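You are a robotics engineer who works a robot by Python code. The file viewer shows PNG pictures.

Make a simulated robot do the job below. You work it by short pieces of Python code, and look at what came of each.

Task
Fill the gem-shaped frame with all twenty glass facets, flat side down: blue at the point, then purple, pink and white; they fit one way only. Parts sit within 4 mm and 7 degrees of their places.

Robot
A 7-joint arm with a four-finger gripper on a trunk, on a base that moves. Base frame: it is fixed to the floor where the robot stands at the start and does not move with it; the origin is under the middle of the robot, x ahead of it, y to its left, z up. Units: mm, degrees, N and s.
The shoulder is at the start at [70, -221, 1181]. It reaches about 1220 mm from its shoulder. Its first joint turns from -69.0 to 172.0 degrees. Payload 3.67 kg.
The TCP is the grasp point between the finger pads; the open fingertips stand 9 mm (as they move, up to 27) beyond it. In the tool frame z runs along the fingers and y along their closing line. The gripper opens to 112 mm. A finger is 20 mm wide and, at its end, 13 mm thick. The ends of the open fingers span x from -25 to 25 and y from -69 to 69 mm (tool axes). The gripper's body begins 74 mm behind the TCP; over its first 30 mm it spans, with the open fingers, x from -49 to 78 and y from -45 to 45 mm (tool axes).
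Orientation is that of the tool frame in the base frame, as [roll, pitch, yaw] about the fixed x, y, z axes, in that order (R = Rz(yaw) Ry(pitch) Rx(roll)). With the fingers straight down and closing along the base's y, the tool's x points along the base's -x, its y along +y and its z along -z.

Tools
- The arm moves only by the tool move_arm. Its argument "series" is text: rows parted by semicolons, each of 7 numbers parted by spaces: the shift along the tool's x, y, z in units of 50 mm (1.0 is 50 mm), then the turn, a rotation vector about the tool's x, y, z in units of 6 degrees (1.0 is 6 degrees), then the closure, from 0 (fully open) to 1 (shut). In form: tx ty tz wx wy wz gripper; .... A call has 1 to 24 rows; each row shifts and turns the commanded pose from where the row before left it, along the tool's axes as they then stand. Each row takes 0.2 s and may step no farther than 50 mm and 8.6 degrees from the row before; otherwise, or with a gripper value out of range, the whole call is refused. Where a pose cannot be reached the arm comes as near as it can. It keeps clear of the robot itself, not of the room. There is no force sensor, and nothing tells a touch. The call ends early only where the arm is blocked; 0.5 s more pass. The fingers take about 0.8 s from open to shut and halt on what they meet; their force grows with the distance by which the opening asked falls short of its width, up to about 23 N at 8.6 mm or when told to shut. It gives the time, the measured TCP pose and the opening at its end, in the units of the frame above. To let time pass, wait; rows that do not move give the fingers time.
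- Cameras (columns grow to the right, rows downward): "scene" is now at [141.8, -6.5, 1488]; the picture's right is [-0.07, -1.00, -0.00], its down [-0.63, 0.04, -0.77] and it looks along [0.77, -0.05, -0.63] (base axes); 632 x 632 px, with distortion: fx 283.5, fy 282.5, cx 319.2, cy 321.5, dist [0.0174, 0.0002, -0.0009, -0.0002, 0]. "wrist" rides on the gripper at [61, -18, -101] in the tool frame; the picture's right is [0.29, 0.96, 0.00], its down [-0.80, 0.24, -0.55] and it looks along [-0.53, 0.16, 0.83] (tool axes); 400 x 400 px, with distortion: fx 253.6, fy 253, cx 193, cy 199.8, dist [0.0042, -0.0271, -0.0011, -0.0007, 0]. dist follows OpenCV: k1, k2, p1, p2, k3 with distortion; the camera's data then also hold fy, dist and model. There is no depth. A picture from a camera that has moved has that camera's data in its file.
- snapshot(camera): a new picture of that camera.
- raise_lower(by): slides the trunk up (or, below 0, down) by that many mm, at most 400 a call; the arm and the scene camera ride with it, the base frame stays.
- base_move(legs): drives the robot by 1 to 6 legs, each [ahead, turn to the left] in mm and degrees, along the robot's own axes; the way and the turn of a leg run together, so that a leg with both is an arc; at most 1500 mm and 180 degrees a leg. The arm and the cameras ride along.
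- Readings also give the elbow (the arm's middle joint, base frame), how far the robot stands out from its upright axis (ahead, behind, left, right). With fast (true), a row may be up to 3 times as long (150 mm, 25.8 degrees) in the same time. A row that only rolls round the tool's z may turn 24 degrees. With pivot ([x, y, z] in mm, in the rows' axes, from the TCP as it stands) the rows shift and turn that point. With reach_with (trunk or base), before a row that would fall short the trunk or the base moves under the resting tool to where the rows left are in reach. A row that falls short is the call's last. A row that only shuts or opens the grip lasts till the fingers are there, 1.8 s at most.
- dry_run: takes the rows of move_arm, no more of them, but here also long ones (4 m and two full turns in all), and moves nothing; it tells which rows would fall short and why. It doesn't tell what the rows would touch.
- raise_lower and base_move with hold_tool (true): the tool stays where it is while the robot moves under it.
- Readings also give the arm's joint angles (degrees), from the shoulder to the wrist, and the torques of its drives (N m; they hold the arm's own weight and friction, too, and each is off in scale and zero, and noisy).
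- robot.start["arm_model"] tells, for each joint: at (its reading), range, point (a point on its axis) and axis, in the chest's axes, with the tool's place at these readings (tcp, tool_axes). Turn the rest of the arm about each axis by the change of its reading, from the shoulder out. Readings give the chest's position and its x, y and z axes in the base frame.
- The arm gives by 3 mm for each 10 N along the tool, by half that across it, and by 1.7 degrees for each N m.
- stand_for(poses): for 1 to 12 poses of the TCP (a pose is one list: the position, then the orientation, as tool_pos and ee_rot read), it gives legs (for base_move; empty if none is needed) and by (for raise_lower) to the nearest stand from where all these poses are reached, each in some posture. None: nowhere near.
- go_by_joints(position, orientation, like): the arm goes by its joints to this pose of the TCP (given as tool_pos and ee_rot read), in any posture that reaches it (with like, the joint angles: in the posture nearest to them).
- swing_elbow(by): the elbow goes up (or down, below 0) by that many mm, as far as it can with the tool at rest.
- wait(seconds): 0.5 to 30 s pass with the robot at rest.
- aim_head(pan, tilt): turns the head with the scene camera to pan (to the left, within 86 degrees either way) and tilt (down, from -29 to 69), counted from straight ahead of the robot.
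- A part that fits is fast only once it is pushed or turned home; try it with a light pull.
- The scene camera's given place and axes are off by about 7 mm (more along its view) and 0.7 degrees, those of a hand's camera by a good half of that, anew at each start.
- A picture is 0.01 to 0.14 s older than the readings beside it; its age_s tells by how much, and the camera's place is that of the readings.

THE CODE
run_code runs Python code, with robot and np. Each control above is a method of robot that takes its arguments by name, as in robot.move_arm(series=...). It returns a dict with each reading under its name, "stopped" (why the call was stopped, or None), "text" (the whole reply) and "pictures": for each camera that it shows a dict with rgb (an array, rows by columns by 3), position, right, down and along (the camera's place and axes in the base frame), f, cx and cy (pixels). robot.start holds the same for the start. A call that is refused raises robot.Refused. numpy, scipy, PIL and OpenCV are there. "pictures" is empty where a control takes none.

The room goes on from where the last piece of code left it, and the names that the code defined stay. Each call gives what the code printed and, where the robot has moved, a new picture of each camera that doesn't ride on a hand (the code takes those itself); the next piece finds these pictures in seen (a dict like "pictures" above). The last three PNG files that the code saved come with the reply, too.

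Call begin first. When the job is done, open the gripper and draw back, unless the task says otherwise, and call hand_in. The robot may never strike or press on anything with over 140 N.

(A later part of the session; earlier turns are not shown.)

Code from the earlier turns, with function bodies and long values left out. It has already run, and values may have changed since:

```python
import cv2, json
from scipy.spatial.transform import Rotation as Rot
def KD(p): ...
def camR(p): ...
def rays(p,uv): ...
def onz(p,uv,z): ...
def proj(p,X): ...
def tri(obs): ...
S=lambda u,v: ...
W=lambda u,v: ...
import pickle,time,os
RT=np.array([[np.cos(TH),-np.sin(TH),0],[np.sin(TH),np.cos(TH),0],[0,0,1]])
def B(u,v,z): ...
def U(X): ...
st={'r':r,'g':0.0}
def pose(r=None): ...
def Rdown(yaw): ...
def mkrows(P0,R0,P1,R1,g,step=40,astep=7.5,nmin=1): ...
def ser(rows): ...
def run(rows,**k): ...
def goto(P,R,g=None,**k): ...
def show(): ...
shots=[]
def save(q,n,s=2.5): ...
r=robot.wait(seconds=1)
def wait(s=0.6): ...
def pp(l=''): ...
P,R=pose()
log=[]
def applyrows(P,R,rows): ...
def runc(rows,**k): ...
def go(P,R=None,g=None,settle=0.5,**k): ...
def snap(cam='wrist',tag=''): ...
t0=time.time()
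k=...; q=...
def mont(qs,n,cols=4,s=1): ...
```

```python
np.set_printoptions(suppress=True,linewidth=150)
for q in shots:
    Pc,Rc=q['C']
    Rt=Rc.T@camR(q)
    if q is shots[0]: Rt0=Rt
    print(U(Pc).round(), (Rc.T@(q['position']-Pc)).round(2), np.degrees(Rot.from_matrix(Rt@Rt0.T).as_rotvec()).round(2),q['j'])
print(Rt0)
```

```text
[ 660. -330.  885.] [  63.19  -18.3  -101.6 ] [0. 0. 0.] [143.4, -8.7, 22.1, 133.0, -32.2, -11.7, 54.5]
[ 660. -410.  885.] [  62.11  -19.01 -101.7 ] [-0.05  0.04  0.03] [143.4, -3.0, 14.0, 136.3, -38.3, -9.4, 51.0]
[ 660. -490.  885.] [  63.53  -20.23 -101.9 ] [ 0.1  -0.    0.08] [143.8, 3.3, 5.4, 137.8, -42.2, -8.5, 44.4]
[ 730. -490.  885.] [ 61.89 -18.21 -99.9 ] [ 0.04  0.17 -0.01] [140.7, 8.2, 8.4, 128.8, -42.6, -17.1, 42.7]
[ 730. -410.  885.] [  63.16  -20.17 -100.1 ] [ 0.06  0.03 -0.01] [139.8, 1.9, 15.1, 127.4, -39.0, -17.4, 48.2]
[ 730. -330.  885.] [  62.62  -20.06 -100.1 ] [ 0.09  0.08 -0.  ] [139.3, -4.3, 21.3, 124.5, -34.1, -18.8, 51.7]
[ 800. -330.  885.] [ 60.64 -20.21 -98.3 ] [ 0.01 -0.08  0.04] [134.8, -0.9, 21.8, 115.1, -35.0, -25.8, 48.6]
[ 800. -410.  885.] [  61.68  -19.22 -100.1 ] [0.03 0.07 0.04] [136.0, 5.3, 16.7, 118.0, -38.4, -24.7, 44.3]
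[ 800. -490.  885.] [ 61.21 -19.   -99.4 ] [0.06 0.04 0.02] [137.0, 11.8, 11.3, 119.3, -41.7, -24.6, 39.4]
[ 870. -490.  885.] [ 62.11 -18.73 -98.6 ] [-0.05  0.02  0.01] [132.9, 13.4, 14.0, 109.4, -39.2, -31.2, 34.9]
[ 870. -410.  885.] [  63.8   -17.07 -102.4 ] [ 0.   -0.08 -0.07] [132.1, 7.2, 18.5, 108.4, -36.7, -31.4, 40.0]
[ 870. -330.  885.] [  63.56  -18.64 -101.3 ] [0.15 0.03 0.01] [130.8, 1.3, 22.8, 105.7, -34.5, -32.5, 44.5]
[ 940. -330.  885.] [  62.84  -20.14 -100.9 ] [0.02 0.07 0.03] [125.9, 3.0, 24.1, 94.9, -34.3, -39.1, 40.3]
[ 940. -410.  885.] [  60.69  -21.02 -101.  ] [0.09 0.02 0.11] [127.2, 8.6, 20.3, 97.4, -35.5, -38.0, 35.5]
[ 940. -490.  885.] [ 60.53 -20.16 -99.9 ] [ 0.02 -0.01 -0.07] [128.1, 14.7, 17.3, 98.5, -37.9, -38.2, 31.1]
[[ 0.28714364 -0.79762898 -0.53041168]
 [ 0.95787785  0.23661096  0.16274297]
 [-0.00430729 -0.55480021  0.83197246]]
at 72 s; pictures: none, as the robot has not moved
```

```python
def elb(): return U(st['r']['elbow']).round()
print(elb())
n0=len(shots)
for yaw,pts in [(60,[(900,-490),(800,-490),(690,-490)]),(120,[(660,-450),(770,-450),(880,-450),(880,-380),(770,-380),(660,-380)]),(165,[(640,-400),(720,-420),(800,-420),(880,-420)])]:
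    for u,v in pts:
        e=go(B(u,v,885),Rdown(yaw),settle=0.8); q=snap(tag='tray'); print(yaw,u,v,e.round(2),elb(),q['j'])
mont(shots[n0:],'a.png')
```

```text
[ 656. -640. 1466.]
60 900 -490 [-1.3  -1.31 -0.8   0.26 -0.15  0.  ] [ 641. -716. 1446.] [127.0, 24.2, 25.9, 105.0, -56.7, -42.8, -14.1]
60 800 -490 [-1.69 -0.32  0.1   0.26 -0.15  0.  ] [ 610. -711. 1491.] [133.8, 23.1, 20.3, 119.5, -62.2, -34.6, -4.6]
60 690 -490 [-0.29  2.49 -1.    0.26 -0.15  0.  ] [ 582. -671. 1539.] [139.9, 18.1, 14.3, 134.0, -71.4, -24.1, 9.3]
120 660 -450 [-1.71  0.38  0.5   0.05 -0.09  0.3 ] [ 592. -696. 1518.] [137.2, 21.5, 22.4, 137.4, -81.8, -30.8, -36.7]
120 770 -450 [-0.35  1.86  0.6   0.05 -0.09  0.3 ] [ 616. -715. 1478.] [131.8, 24.2, 26.6, 123.0, -69.8, -38.0, -53.7]
120 880 -450 [-0.1   0.87 -2.7   0.   -0.    0.3 ] [ 649. -713. 1432.] [125.1, 24.2, 31.1, 107.4, -62.4, -44.8, -66.1]
120 880 -380 [-0.12  2.95  0.8   0.36 -0.02  0.2 ] [ 667. -663. 1436.] [123.6, 18.6, 34.8, 105.9, -60.7, -44.9, -61.6]
120 770 -380 [-1.1  -0.26  1.4   0.36 -0.02  0.3 ] [ 638. -656. 1480.] [130.2, 17.5, 30.7, 121.4, -67.0, -36.9, -49.2]
120 660 -380 [ 0.11 -0.71  0.1   0.31  0.06  0.3 ] [ 613. -609. 1524.] [136.0, 12.4, 27.4, 135.1, -76.6, -27.7, -32.6]
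165 640 -400 [-0.39 -1.13 -0.9   0.37  0.21  0.1 ] [ 614. -664. 1511.] [134.9, 17.9, 28.1, 138.2, -83.4, -31.4, -73.2]
165 720 -420 [-1.3   0.83 -1.    0.37  0.21  0.1 ] [ 618. -700. 1484.] [132.2, 22.5, 28.4, 128.9, -74.9, -36.3, -88.5]
165 800 -420 [-0.99 -2.14  0.    0.46  0.19 -0.  ] [ 635. -714. 1453.] [128.1, 24.0, 31.3, 118.3, -68.5, -41.5, -99.3]
165 880 -420 [-1.91  1.3  -0.8   0.46  0.19 -0.  ] [ 657. -705. 1423.] [123.6, 23.4, 34.3, 107.0, -63.2, -46.2, -108.2]
at 100 s; pictures: scene, a.png
```

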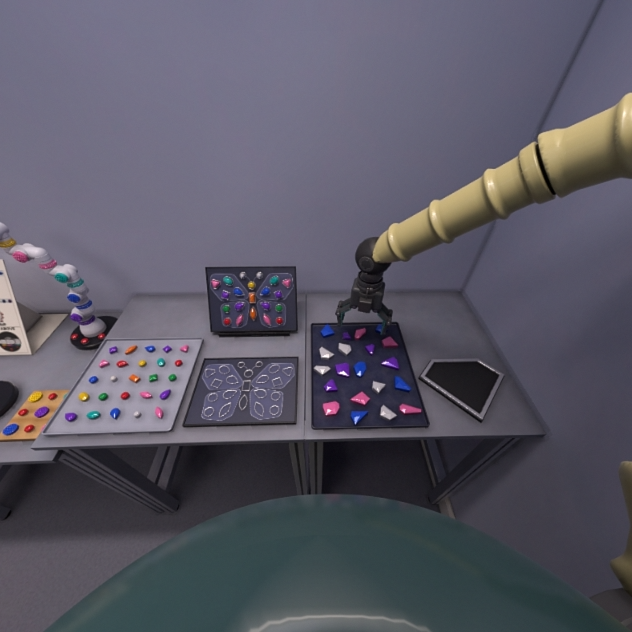

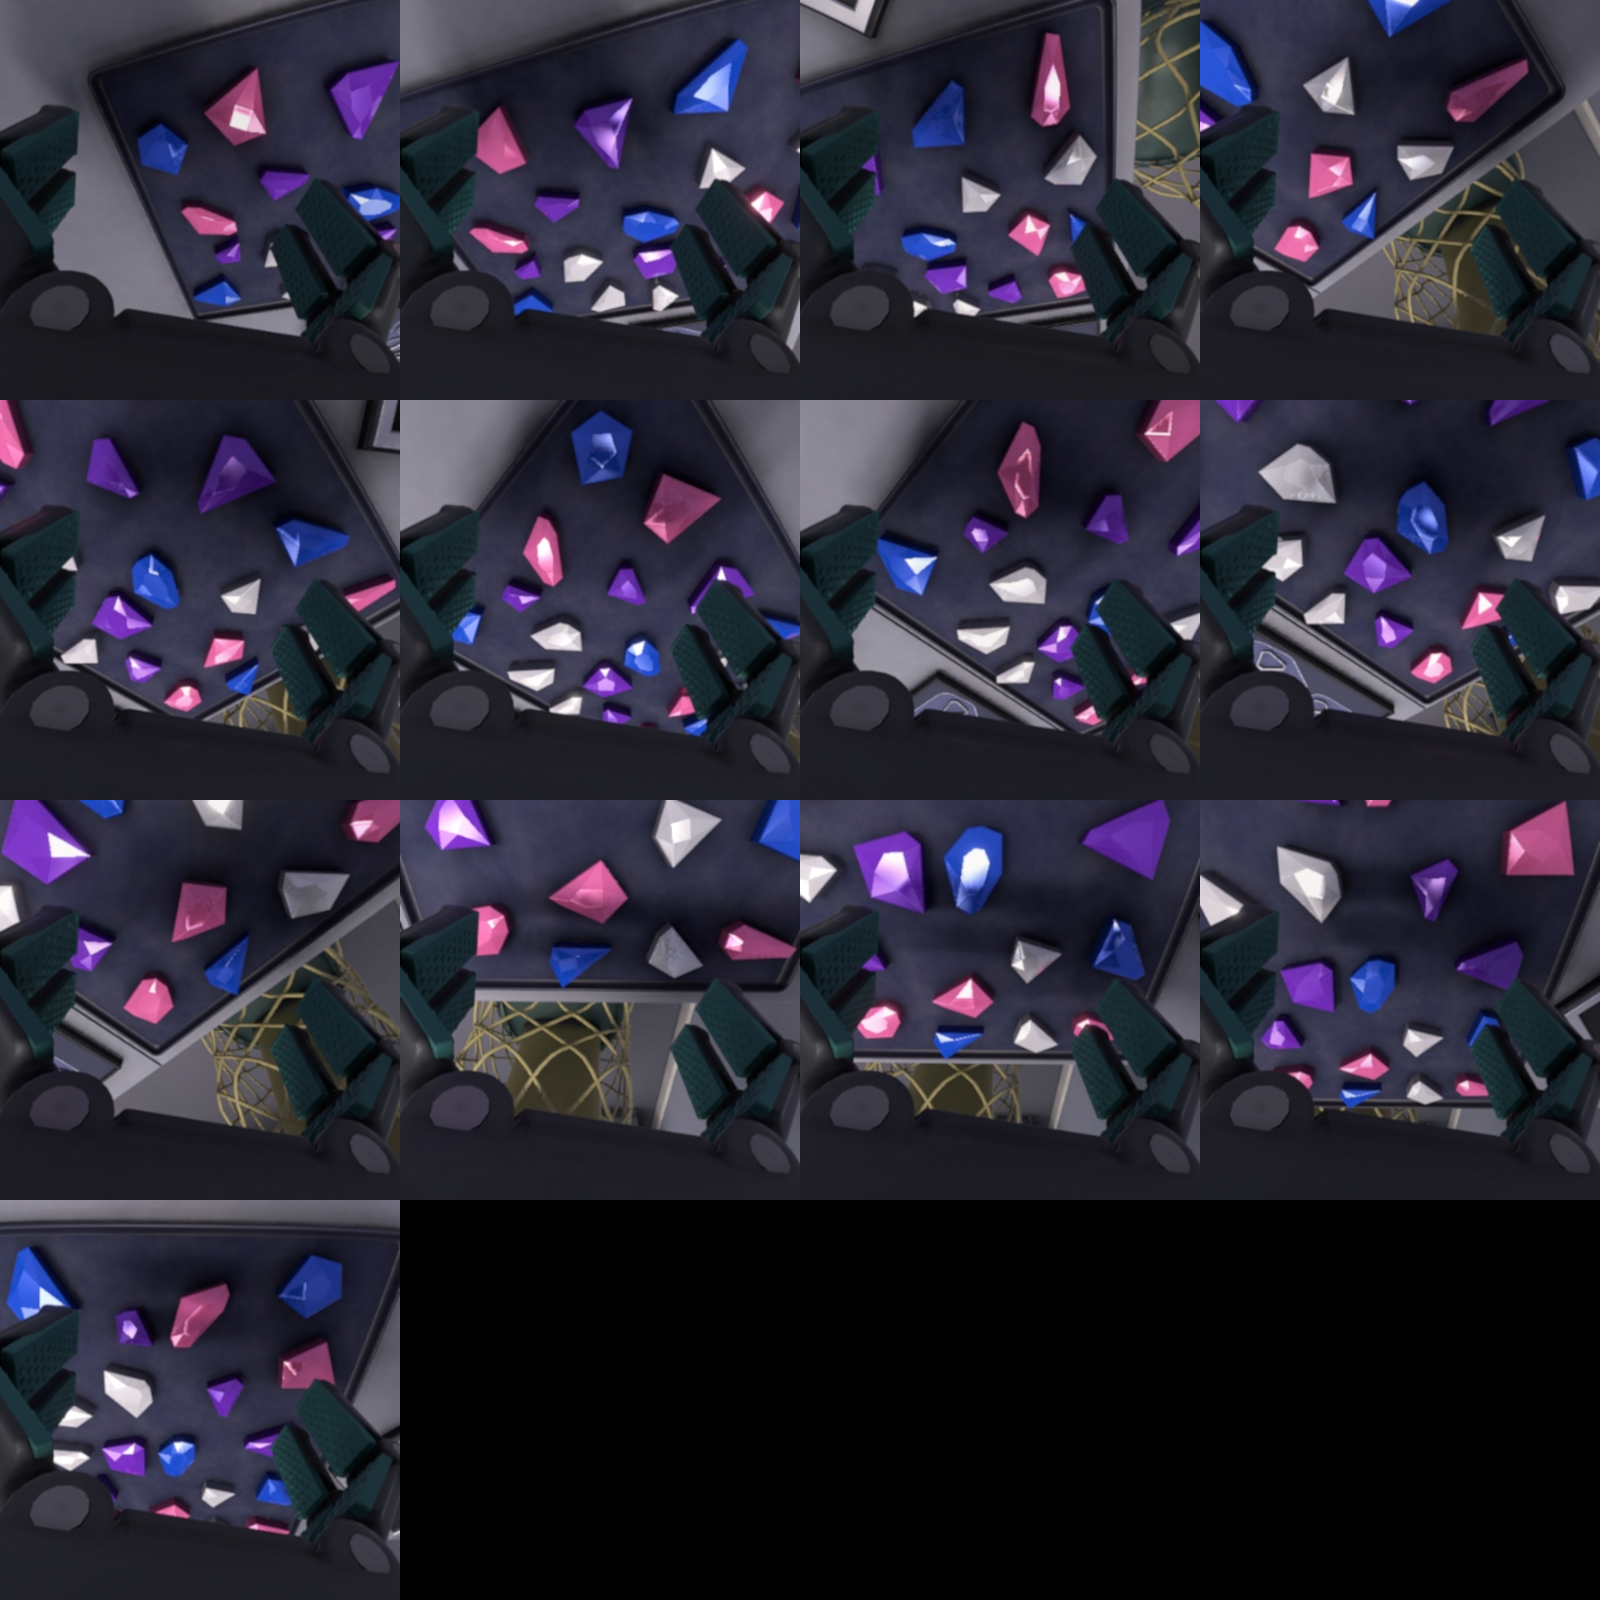

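```python
print(st['r']['text'])
print(U(np.r_[st['r']['robot x, y, heading'][:2],0]))
r=robot.swing_elbow(by=100); st['r']=r; print(r['text']); print(elb()); pp()
```

```text
t: 100.4
tool_pos: [969.1, 84.9, 884.2]
ee_rot: [-179.6, 0.3, 15.5]
width: 112.3
joint angles: [123.6, 23.4, 34.3, 107.0, -63.2, -46.2, -108.2]
joint torques: [47.97, -3.32, 13.17, -6.9, -0.27, -0.15, -0.1]
elbow: [924.1, -274.2, 1422.9]
trunk travel left (down, up): [-629.0, 211.0]
robot x, y, heading: [292.2, -169.6, 30.4]
stands out: [802.0, 280.0, 300.0, 501.0]
chest position: [293.7, -171.0, 1180.9]
chest axes: [[0.8618, 0.5073, -0.0001], [-0.5073, 0.8618, 0.0004], [0.0003, -0.0002, 1.0]]
head pan, tilt: [-0.1, 45.1]
[ 165.68953432 -294.43501527    0.        ]
t: 102.0
tool_pos: [968.9, 85.3, 884.2]
ee_rot: [-179.6, 0.3, 15.5]
width: 112.3
joint angles: [132.9, 2.9, 13.4, 107.0, -23.6, -29.2, -137.1]
joint torques: [46.48, 2.84, 5.47, -9.33, -0.36, -0.17, -0.09]
elbow: [825.4, -135.8, 1508.2]
trunk travel left (down, up): [-629.0, 211.0]
robot x, y, heading: [292.2, -169.7, 30.4]
stands out: [802.0, 280.0, 300.0, 307.0]
chest position: [293.6, -168.4, 1179.7]
chest axes: [[0.8619, 0.5072, -0.0001], [-0.5072, 0.8619, -0.0004], [-0.0001, 0.0004, 1.0]]
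head pan, tilt: [-0.1, 45.1]
[ 642. -536. 1508.]
 102.0 [ 878.1 -418.3  884.2] yaw 165.00 tilt [-0.19  0.46] w 112.3
at 102 s; pictures: scene
```

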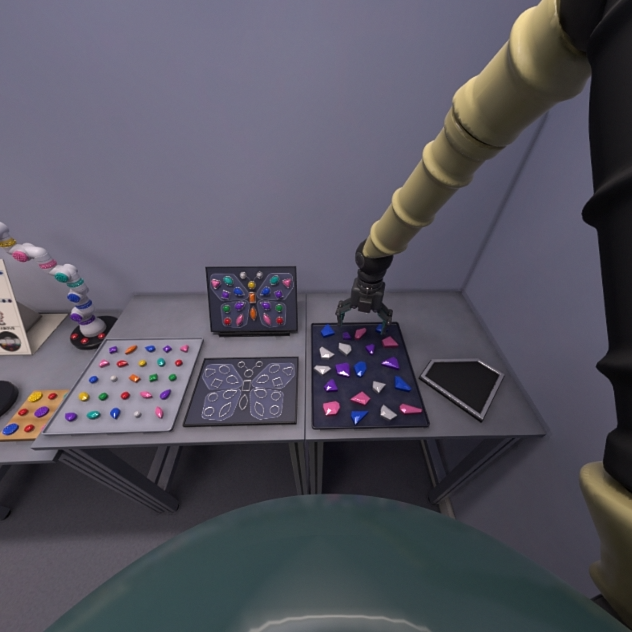

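```python
go(B(880,-420,1000),Rdown(90)); go(B(680,-420,1100),Rdown(0)); print(elb())
r=robot.base_move(legs=[[-346,0],[0,30],[400,0],[0,-30]]); st['r']=r; print(r['text'])
print(U(np.r_[st['r']['robot x, y, heading'][:2],0]))
wait(1); pp(); st['C']=pose()
old_shots=list(shots); shots.clear()
```

```text
[ 364. -472. 1686.]
t: 116.4
tool_pos: [699.1, 142.0, 1100.7]
ee_rot: [179.6, -0.1, -150.3]
width: 112.3
joint angles: [169.5, -4.5, 10.7, 131.9, 4.3, -37.1, 7.7]
joint torques: [24.08, 5.96, 0.65, -12.07, -0.22, -0.14, -0.21]
elbow: [451.9, -54.2, 1682.4]
trunk travel left (down, up): [-629.0, 211.0]
robot x, y, heading: [192.4, 0.7, 29.9]
stands out: [575.0, 280.0, 300.0, 300.0]
chest position: [191.5, -2.2, 1181.1]
chest axes: [[0.8695, 0.494, 0.0], [-0.494, 0.8695, 0.0005], [0.0003, -0.0004, 1.0]]
head pan, tilt: [-0.1, 45.1]
[166.13272732 -97.04724062   0.        ]
 117.4 [ 674.6 -232.1 1100.6] yaw -0.80 tilt [-0.1  0.3] w 112.3
at 117 s; pictures: scene
```

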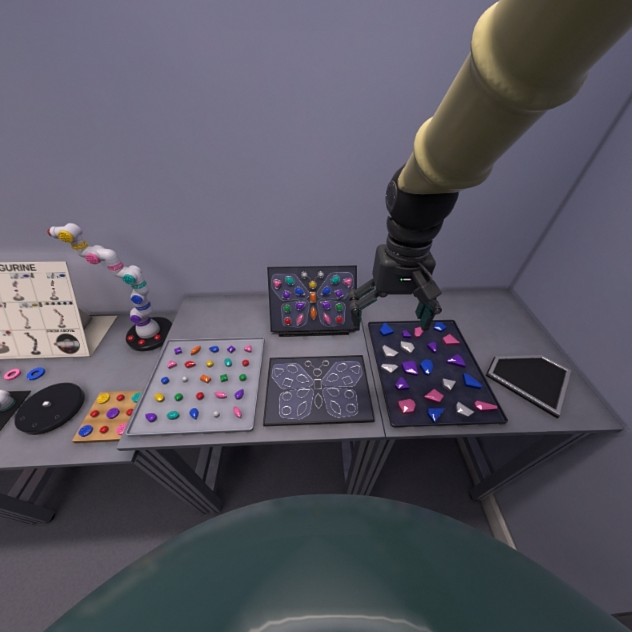

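```python
def up(by=150):
    st['r']=robot.swing_elbow(by=by)
def guard():
    if elb()[1]<-640: up()
def survey(lst,tag,z=885):
    for yaw,pts in lst:
        for u,v in pts:
            e=go(B(u,v,z),Rdown(yaw),settle=0.8); q=snap(tag=tag); print(yaw,u,v,e.round(2),elb(),q['j'],st['r']['stands out'][3]); guard()
go(B(720,-500,950),Rdown(0)); print(elb())
n0=len(shots)
survey([(0,[(690,-600),(690,-690),(770,-700),(770,-620),(830,-660)]),(-90,[(800,-620),(700,-620),(700,-710),(780,-720)]),(-150,[(760,-680),(680,-680)])],'frame',z=895)
mont(shots[n0:],'a.png')
```

```text
[ 509. -458. 1601.]
0 690 -600 [ 0.58 -2.46  0.1   0.2   0.1  -0.1 ] [ 514. -542. 1560.] [147.0, 22.6, -22.5, 123.0, -16.2, -18.8, -16.6] 574.0
0 690 -690 [-1.77 -1.37 -1.1   0.1  -0.   -0.1 ] [ 487. -595. 1542.] [148.4, 29.5, -27.5, 115.9, -18.9, -23.8, -22.2] 664.0
0 770 -700 [-0.15 -3.35 -2.    0.1  -0.   -0.1 ] [ 521. -596. 1514.] [142.7, 29.6, -21.4, 105.5, -16.8, -30.0, -21.3] 673.0
0 770 -620 [ 1.8  -0.82 -0.5   0.1  -0.   -0.1 ] [ 542. -542. 1534.] [142.4, 23.4, -18.2, 111.9, -14.4, -26.0, -16.5] 591.0
0 830 -660 [ 0.88  1.36 -2.    0.1   0.1  -0.1 ] [ 561. -562. 1501.] [138.2, 25.7, -15.9, 101.2, -14.0, -32.3, -18.0] 628.0
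-90 800 -620 [ 0.79  0.9  -0.1   0.   -0.1   0.1 ] [ 610. -431. 1519.] [135.1, 9.6, -26.5, 108.3, 25.2, -29.5, 41.3] 581.0
-90 700 -620 [ 1.41 -0.33 -1.9   0.   -0.1   0.1 ] [ 567. -462. 1551.] [141.2, 13.3, -28.9, 120.5, 23.9, -21.2, 36.0] 582.0
-90 700 -710 [-0.29 -2.87 -0.5   0.   -0.1   0.1 ] [ 560. -515. 1533.] [140.4, 19.1, -34.4, 113.0, 20.6, -25.7, 32.4] 675.0
-90 780 -720 [ 1.71 -1.24  1.    0.   -0.1  -0.  ] [ 604. -497. 1504.] [134.7, 17.1, -31.7, 102.6, 21.7, -32.5, 36.5] 683.0
-150 760 -680 [-0.27  0.25  1.4   0.09  0.05  0.2 ] [ 633. -406. 1494.] [130.7, 6.2, -38.0, 108.7, 45.3, -35.5, 78.8] 651.0
-150 680 -680 [-0.1  -0.31  0.6   0.31  0.06  0.2 ] [ 603. -438. 1524.] [136.0, 9.9, -39.0, 117.9, 45.4, -28.8, 71.9] 652.0
at 146 s; pictures: scene, a.png
```

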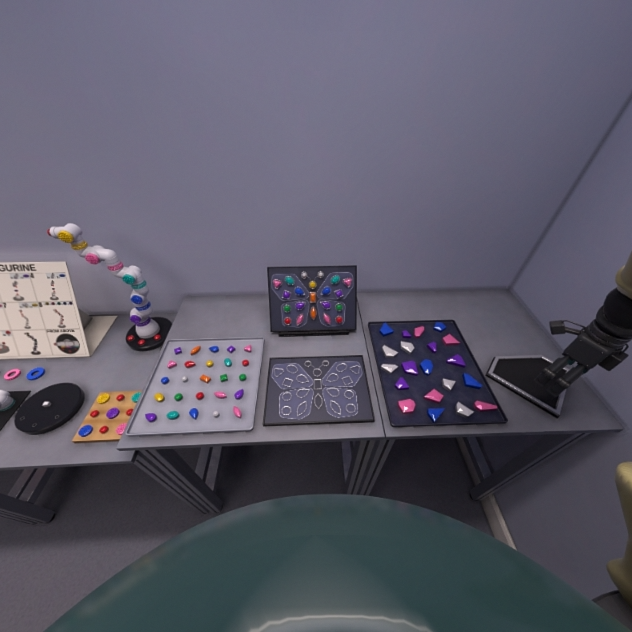

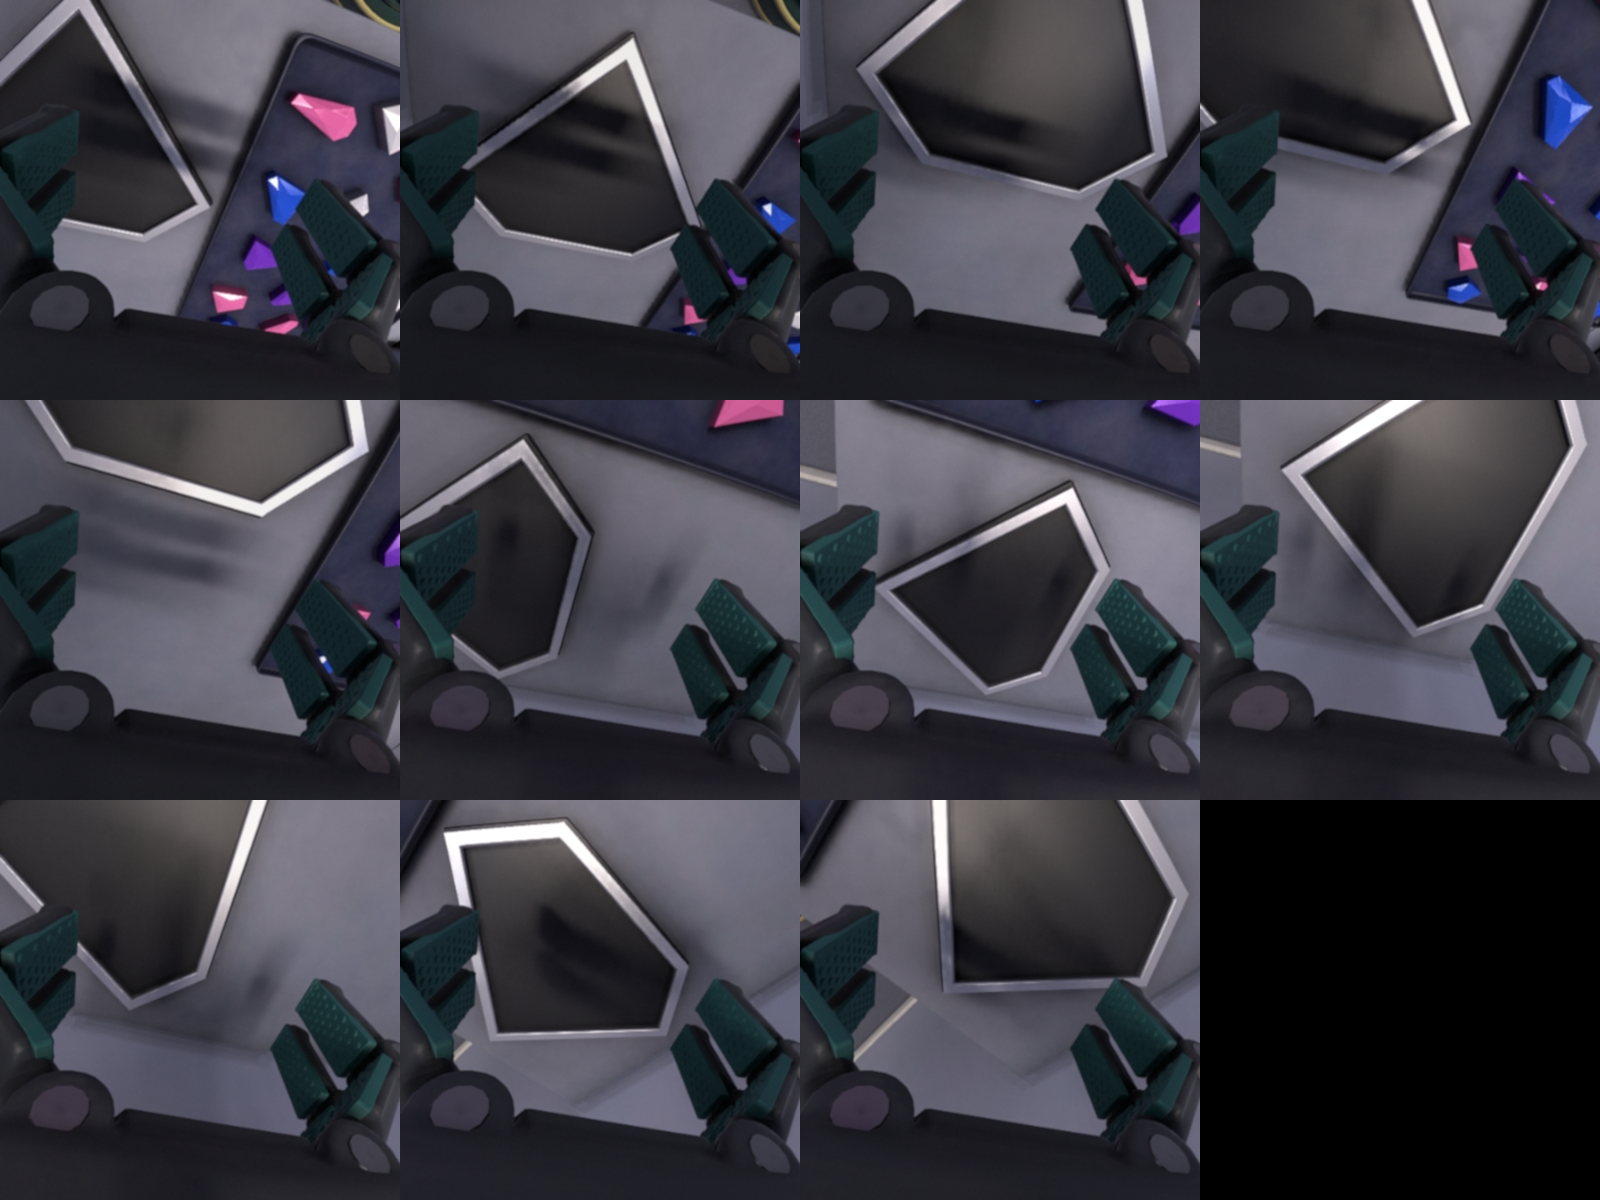

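```python
n0=len(shots)
survey([(-150,[(640,-500),(640,-390),(740,-390),(740,-480),(840,-480),(840,-390),(920,-440)]),
        (-90,[(920,-480),(920,-390),(810,-380),(810,-500),(690,-500),(690,-380)]),
        (0,[(665,-350),(665,-430),(665,-510),(760,-510),(760,-430),(760,-340),(850,-340),(850,-420),(850,-500),(950,-490),(950,-410),(950,-345)]),
        (90,[(910,-350),(910,-460),(800,-470),(800,-340),(680,-340),(680,-470),(720,-580),(720,-650)])],'tray',z=880)
mont(shots[n0:],'a.png',cols=6,s=0.7)
pickle.dump((old_shots,shots),open('shots.pkl','wb'))
```

```text
-150 640 -500 [-0.44 -0.91  0.5   0.31  0.06  0.2 ] [ 578. -379. 1564.] [141.4, 4.2, -23.1, 134.6, 55.2, -13.6, 73.8] 473.0
-150 640 -390 [-0.63  0.27 -1.5  -0.   -0.    0.1 ] [ 575. -312. 1573.] [142.4, -2.5, -10.7, 138.7, 62.2, -9.5, 80.1] 363.0
-150 740 -390 [ 0.65 -1.36 -0.1  -0.   -0.    0.1 ] [ 604. -218. 1532.] [137.2, -13.3, -16.4, 126.0, 57.7, -24.6, 90.3] 361.0
-150 740 -480 [-1.11 -0.27 -0.4  -0.09 -0.05  0.1 ] [ 613. -289. 1528.] [135.5, -5.8, -23.2, 123.5, 53.6, -25.1, 84.8] 451.0
-150 840 -480 [-0.19  0.05  0.2  -0.09 -0.05  0.1 ] [ 650. -250. 1483.] [129.3, -10.2, -26.2, 109.9, 50.3, -35.0, 94.4] 448.0
-150 840 -390 [-0.58 -1.16  0.3  -0.09 -0.05  0.1 ] [ 628. -222. 1502.] [132.8, -12.8, -17.1, 112.2, 44.5, -30.7, 106.1] 360.0
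-150 920 -440 [ 1.25 -0.99  1.2  -0.09 -0.05  0.1 ] [ 662. -248. 1460.] [126.7, -10.4, -22.7, 99.0, 40.8, -38.6, 108.9] 409.0
-90 920 -480 [ 1.09 -0.47  0.8  -0.   -0.   -0.  ] [ 654. -355. 1483.] [129.4, 2.1, -14.6, 97.8, 18.2, -33.6, 62.8] 434.0
-90 920 -390 [ 1.01  0.22  0.4   0.   -0.1  -0.  ] [ 653. -291. 1486.] [130.1, -4.7, -10.8, 100.1, 21.2, -32.6, 67.5] 340.0
-90 810 -380 [ 0.44 -0.47 -1.9   0.   -0.1  -0.  ] [ 617. -300. 1531.] [136.6, -3.5, -8.4, 116.7, 22.4, -22.0, 64.4] 333.0
-90 810 -500 [ 1.63 -1.99 -2.2   0.   -0.1  -0.  ] [ 615. -392. 1527.] [135.7, 6.1, -15.6, 113.1, 16.7, -23.5, 58.3] 458.0
-90 690 -500 [-1.16  0.58 -0.4   0.   -0.    0.1 ] [ 576. -424. 1560.] [142.0, 9.6, -17.6, 128.8, 15.9, -12.8, 53.9] 457.0
-90 690 -380 [ 1.57  1.07 -2.4   0.   -0.   -0.  ] [ 578. -334. 1567.] [141.8, 0.2, -7.0, 132.3, 23.0, -10.6, 60.8] 335.0
0 665 -350 [ 0.64  0.15 -0.7   0.2  -0.1  -0.1 ] [ 569. -363. 1572.] [143.0, 4.0, -1.4, 136.2, -18.6, -7.0, 14.2] 323.0
0 665 -430 [ 0.26 -2.26 -0.7  -0.1  -0.   -0.  ] [ 556. -435. 1571.] [143.8, 11.5, -9.0, 134.5, -26.0, -8.8, 10.8] 404.0
0 665 -510 [ 1.25 -3.15 -0.7  -0.1  -0.   -0.  ] [ 532. -503. 1564.] [145.5, 18.9, -15.8, 131.2, -29.8, -12.0, 4.6] 485.0
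0 760 -510 [ 0.45 -2.82 -0.3  -0.1  -0.   -0.  ] [ 559. -509. 1540.] [141.4, 20.0, -9.6, 119.4, -26.9, -20.7, 4.3] 483.0
0 760 -430 [ 0.21 -0.27 -1.3  -0.1  -0.   -0.  ] [ 579. -448. 1546.] [140.3, 13.2, -4.2, 122.3, -24.2, -18.2, 10.5] 413.0
0 760 -340 [-1.21 -0.07 -1.1   0.    0.   -0.  ] [ 592. -375. 1550.] [139.6, 5.4, 2.1, 123.9, -19.5, -16.6, 15.9] 332.0
0 850 -340 [-0.15  0.03  0.5   0.    0.   -0.  ] [ 617. -388. 1522.] [135.2, 7.1, 4.4, 111.4, -19.6, -25.2, 15.2] 350.0
0 850 -420 [-0.12 -0.89  1.    0.    0.   -0.  ] [ 605. -448. 1520.] [135.7, 13.4, 0.0, 110.3, -22.1, -26.3, 9.7] 413.0
0 850 -500 [ 0.32 -0.53  0.5   0.    0.   -0.  ] [ 590. -504. 1509.] [136.4, 19.6, -3.9, 107.8, -24.2, -28.3, 4.2] 472.0
0 950 -490 [-0.36 -1.72 -0.3   0.    0.    0.1 ] [ 631. -496. 1462.] [129.3, 18.9, 1.7, 92.8, -22.2, -37.2, 3.4] 463.0
0 950 -410 [-2.47  1.    0.4  -0.1  -0.   -0.  ] [ 644. -442. 1475.] [129.2, 13.1, 4.5, 95.5, -20.7, -35.2, 8.9] 409.0
0 950 -345 [-2.31  0.9  -0.8  -0.1  -0.   -0.  ] [ 654. -398. 1475.] [129.0, 8.2, 6.7, 96.1, -18.5, -34.5, 12.5] 361.0
90 910 -350 [-0.95 -0.59  0.7   0.1   0.2  -0.1 ] [ 628. -525. 1450.] [128.2, 23.5, 20.1, 102.3, -50.4, -40.7, -53.8] 507.0
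90 910 -460 [0.26 1.92 0.7  0.   0.1  0.  ] [ 590. -591. 1439.] [129.6, 31.9, 16.2, 100.2, -52.2, -43.1, -62.2] 580.0
90 800 -470 [ 0.39 -0.42  0.4   0.    0.1   0.  ] [ 544. -608. 1483.] [138.5, 33.5, 7.1, 115.8, -58.8, -35.3, -55.6] 597.0
90 800 -340 [-0.35 -0.46  0.1  -0.2   0.    0.  ] [ 595. -510. 1501.] [135.3, 21.8, 14.5, 118.4, -56.3, -31.4, -43.7] 491.0
90 680 -340 [-1.31 -1.29  2.1   0.    0.1   0.  ] [ 566. -458. 1556.] [142.3, 15.1, 6.2, 134.5, -63.4, -17.7, -33.0] 428.0
90 680 -470 [-0.88 -4.54  2.4   0.    0.1   0.  ] [ 500. -591. 1539.] [146.7, 30.0, -4.5, 131.1, -66.3, -24.2, -48.1] 573.0
90 720 -580 [-0.86 -3.54 -0.3   0.    0.1   0.  ] [ 452. -676. 1490.] [149.0, 42.0, -7.7, 120.4, -63.2, -34.1, -64.1] 666.0
90 720 -650 [ 1.54 -2.96 -1.2   0.    0.1   0.  ] [ 529. -559. 1530.] [143.5, 25.2, -23.4, 115.4, -12.4, -22.0, -113.0] 632.0
at 221 s; pictures: scene, a.png
```

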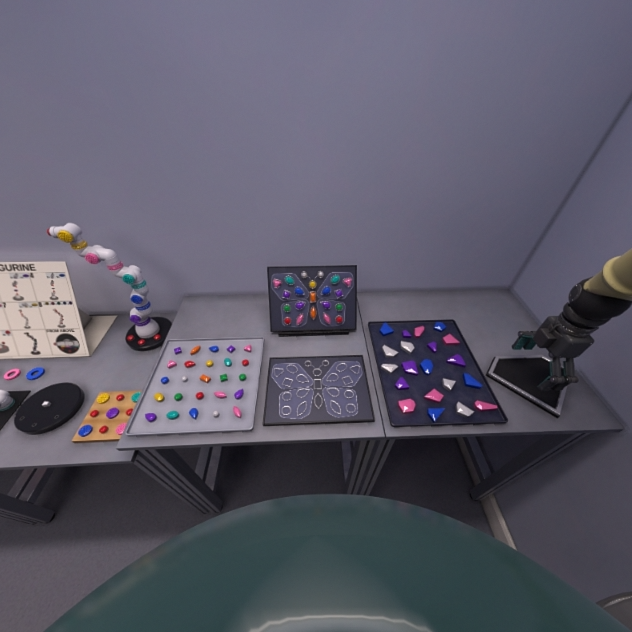

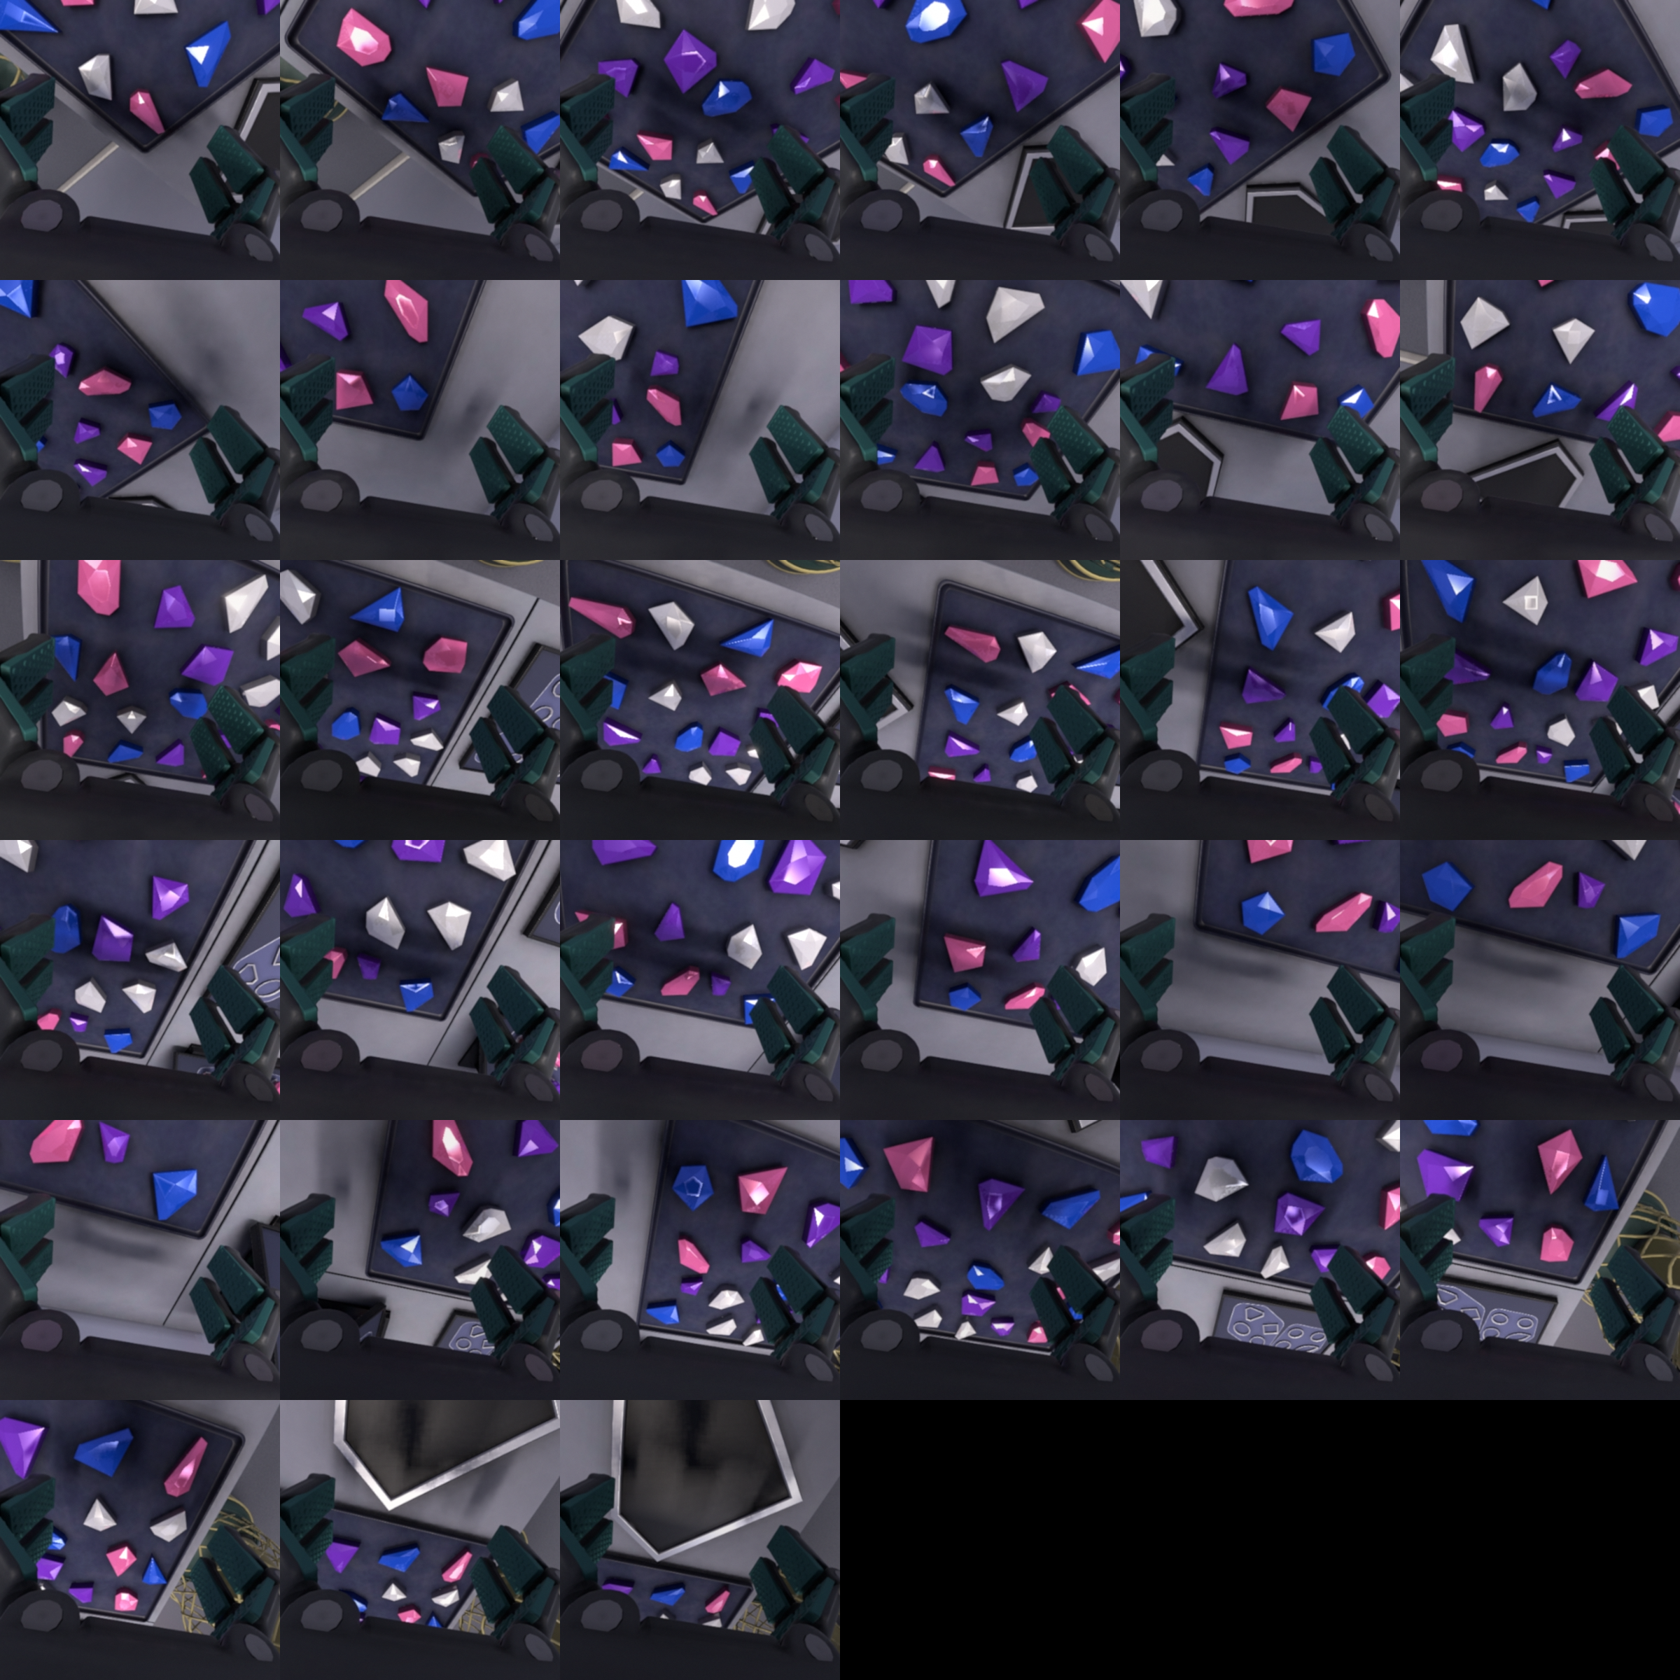

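```python
def cam_of(q):
    return U(q['position']), RT.T@camR(q)
allsh=old_shots+shots
stack=np.array([q['rgb'] for q in allsh]).astype(np.float32)
sd=stack.std(0).mean(2); med=np.median(stack,0)
gm=(sd<12).astype(np.uint8)
gm=cv2.morphologyEx(gm,cv2.MORPH_OPEN,np.ones((5,5),np.uint8))
save(np.hstack([med.astype(np.uint8),np.dstack([np.clip(sd*5,0,255).astype(np.uint8)]*3)]),'a.png',2)
Kw,Dw=KD(shots[0])
def projc(c,X):
    o,R=c; Xc=(np.asarray(X,float)-o)@R
    x=Xc[...,0]/Xc[...,2];y=Xc[...,1]/Xc[...,2];r2=x*x+y*y
    k1,k2,p1,p2,_=Dw; f=1+k1*r2+k2*r2*r2
    xd=x*f+2*p1*x*y+p2*(r2+2*x*x); yd=y*f+p1*(r2+2*y*y)+2*p2*x*y
    uv=np.stack([Kw[0,0]*xd+Kw[0,2],Kw[1,1]*yd+Kw[1,2]],-1)
    bad=(r2>1.8)|(Xc[...,2]<=0)
    uv[bad]=-1000
    return uv
def rect(q,c,z,u0,u1,v0,v1,s=2,mask=None):
    # picture up = +u, left = +v
    uu=u1-(np.arange(int((u1-u0)*s))+.5)/s; vv=v1-(np.arange(int((v1-v0)*s))+.5)/s
    X=np.stack(list(np.meshgrid(uu,vv,indexing='ij'))+[np.full((len(uu),len(vv)),float(z))],-1)
    m=projc(c,X).astype(np.float32)
    im=cv2.remap(q['rgb'],m[...,0],m[...,1],cv2.INTER_CUBIC)
    ok=cv2.remap((np.ones((400,400),np.uint8) if mask is None else (1-mask)),m[...,0],m[...,1],cv2.INTER_NEAREST)>0
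    return im,ok,X
```

```text
at 221 s; pictures: a.png
```

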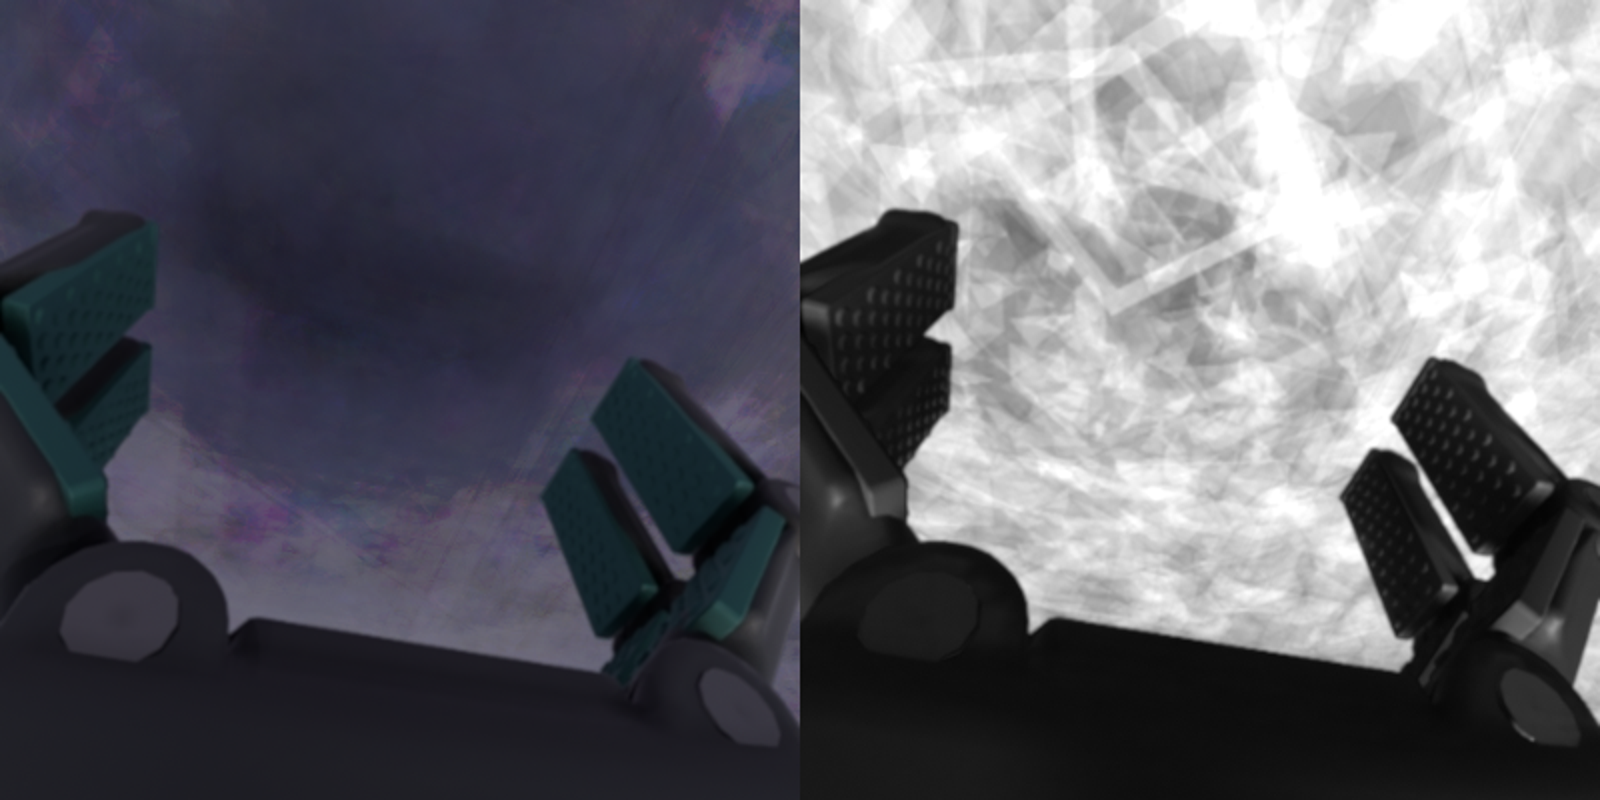

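```python
gm=(sd<22).astype(np.uint8)
gm=cv2.morphologyEx(gm,cv2.MORPH_CLOSE,np.ones((9,9),np.uint8))
n,lab=cv2.connectedComponents(gm); gm=(lab==lab[390,200]).astype(np.uint8)
gm=cv2.dilate(gm,np.ones((7,7),np.uint8))
for z in (800,805,810,815,820,825,830):
    acc=[];
    for q in shots:
        im_,ok,X=rect(q,cam_of(q),z,600,980,-570,-260,s=0.7,mask=gm)
        a_=im_.astype(np.float32).max(2); a_[~ok]=np.nan; acc.append(a_)
    print(z,np.nanmean(np.nanvar(np.array(acc),0)))
def ortho(z,box,s,qs,cams,top=5):
    ims=[];sc=[]
    for q,c in zip(qs,cams):
        im_,ok,X=rect(q,c,z,*box,s=s,mask=gm)
        d=np.linalg.norm(X[...,:2]-c[0][:2],axis=2); d[~ok]=1e6
        ims.append(im_);sc.append(d.astype(np.float32))
    ims=np.array(ims);sc=np.array(sc)
    idx=np.argsort(sc,0)[:top]
    sel=np.take_along_axis(ims,idx[...,None],0).astype(np.float32); okk=np.take_along_axis(sc,idx,0)<1e5
    sel[~okk]=np.nan
    return np.nan_to_num(np.nanmean(sel,0)).astype(np.uint8)
```

```text
800 2048.809
805 1725.0565
810 1303.4761
815 900.80646
820 744.72894
825 981.6684
830 1331.5192
at 221 s; pictures: none, as the robot has not moved
```

```python
import warnings; warnings.filterwarnings('ignore')
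box=(600,980,-570,-260)
O=ortho(819,box,3,shots,[cam_of(q) for q in shots],top=3); save(O,'a.png',1.3)
```

```text
at 221 s; pictures: a.png
```

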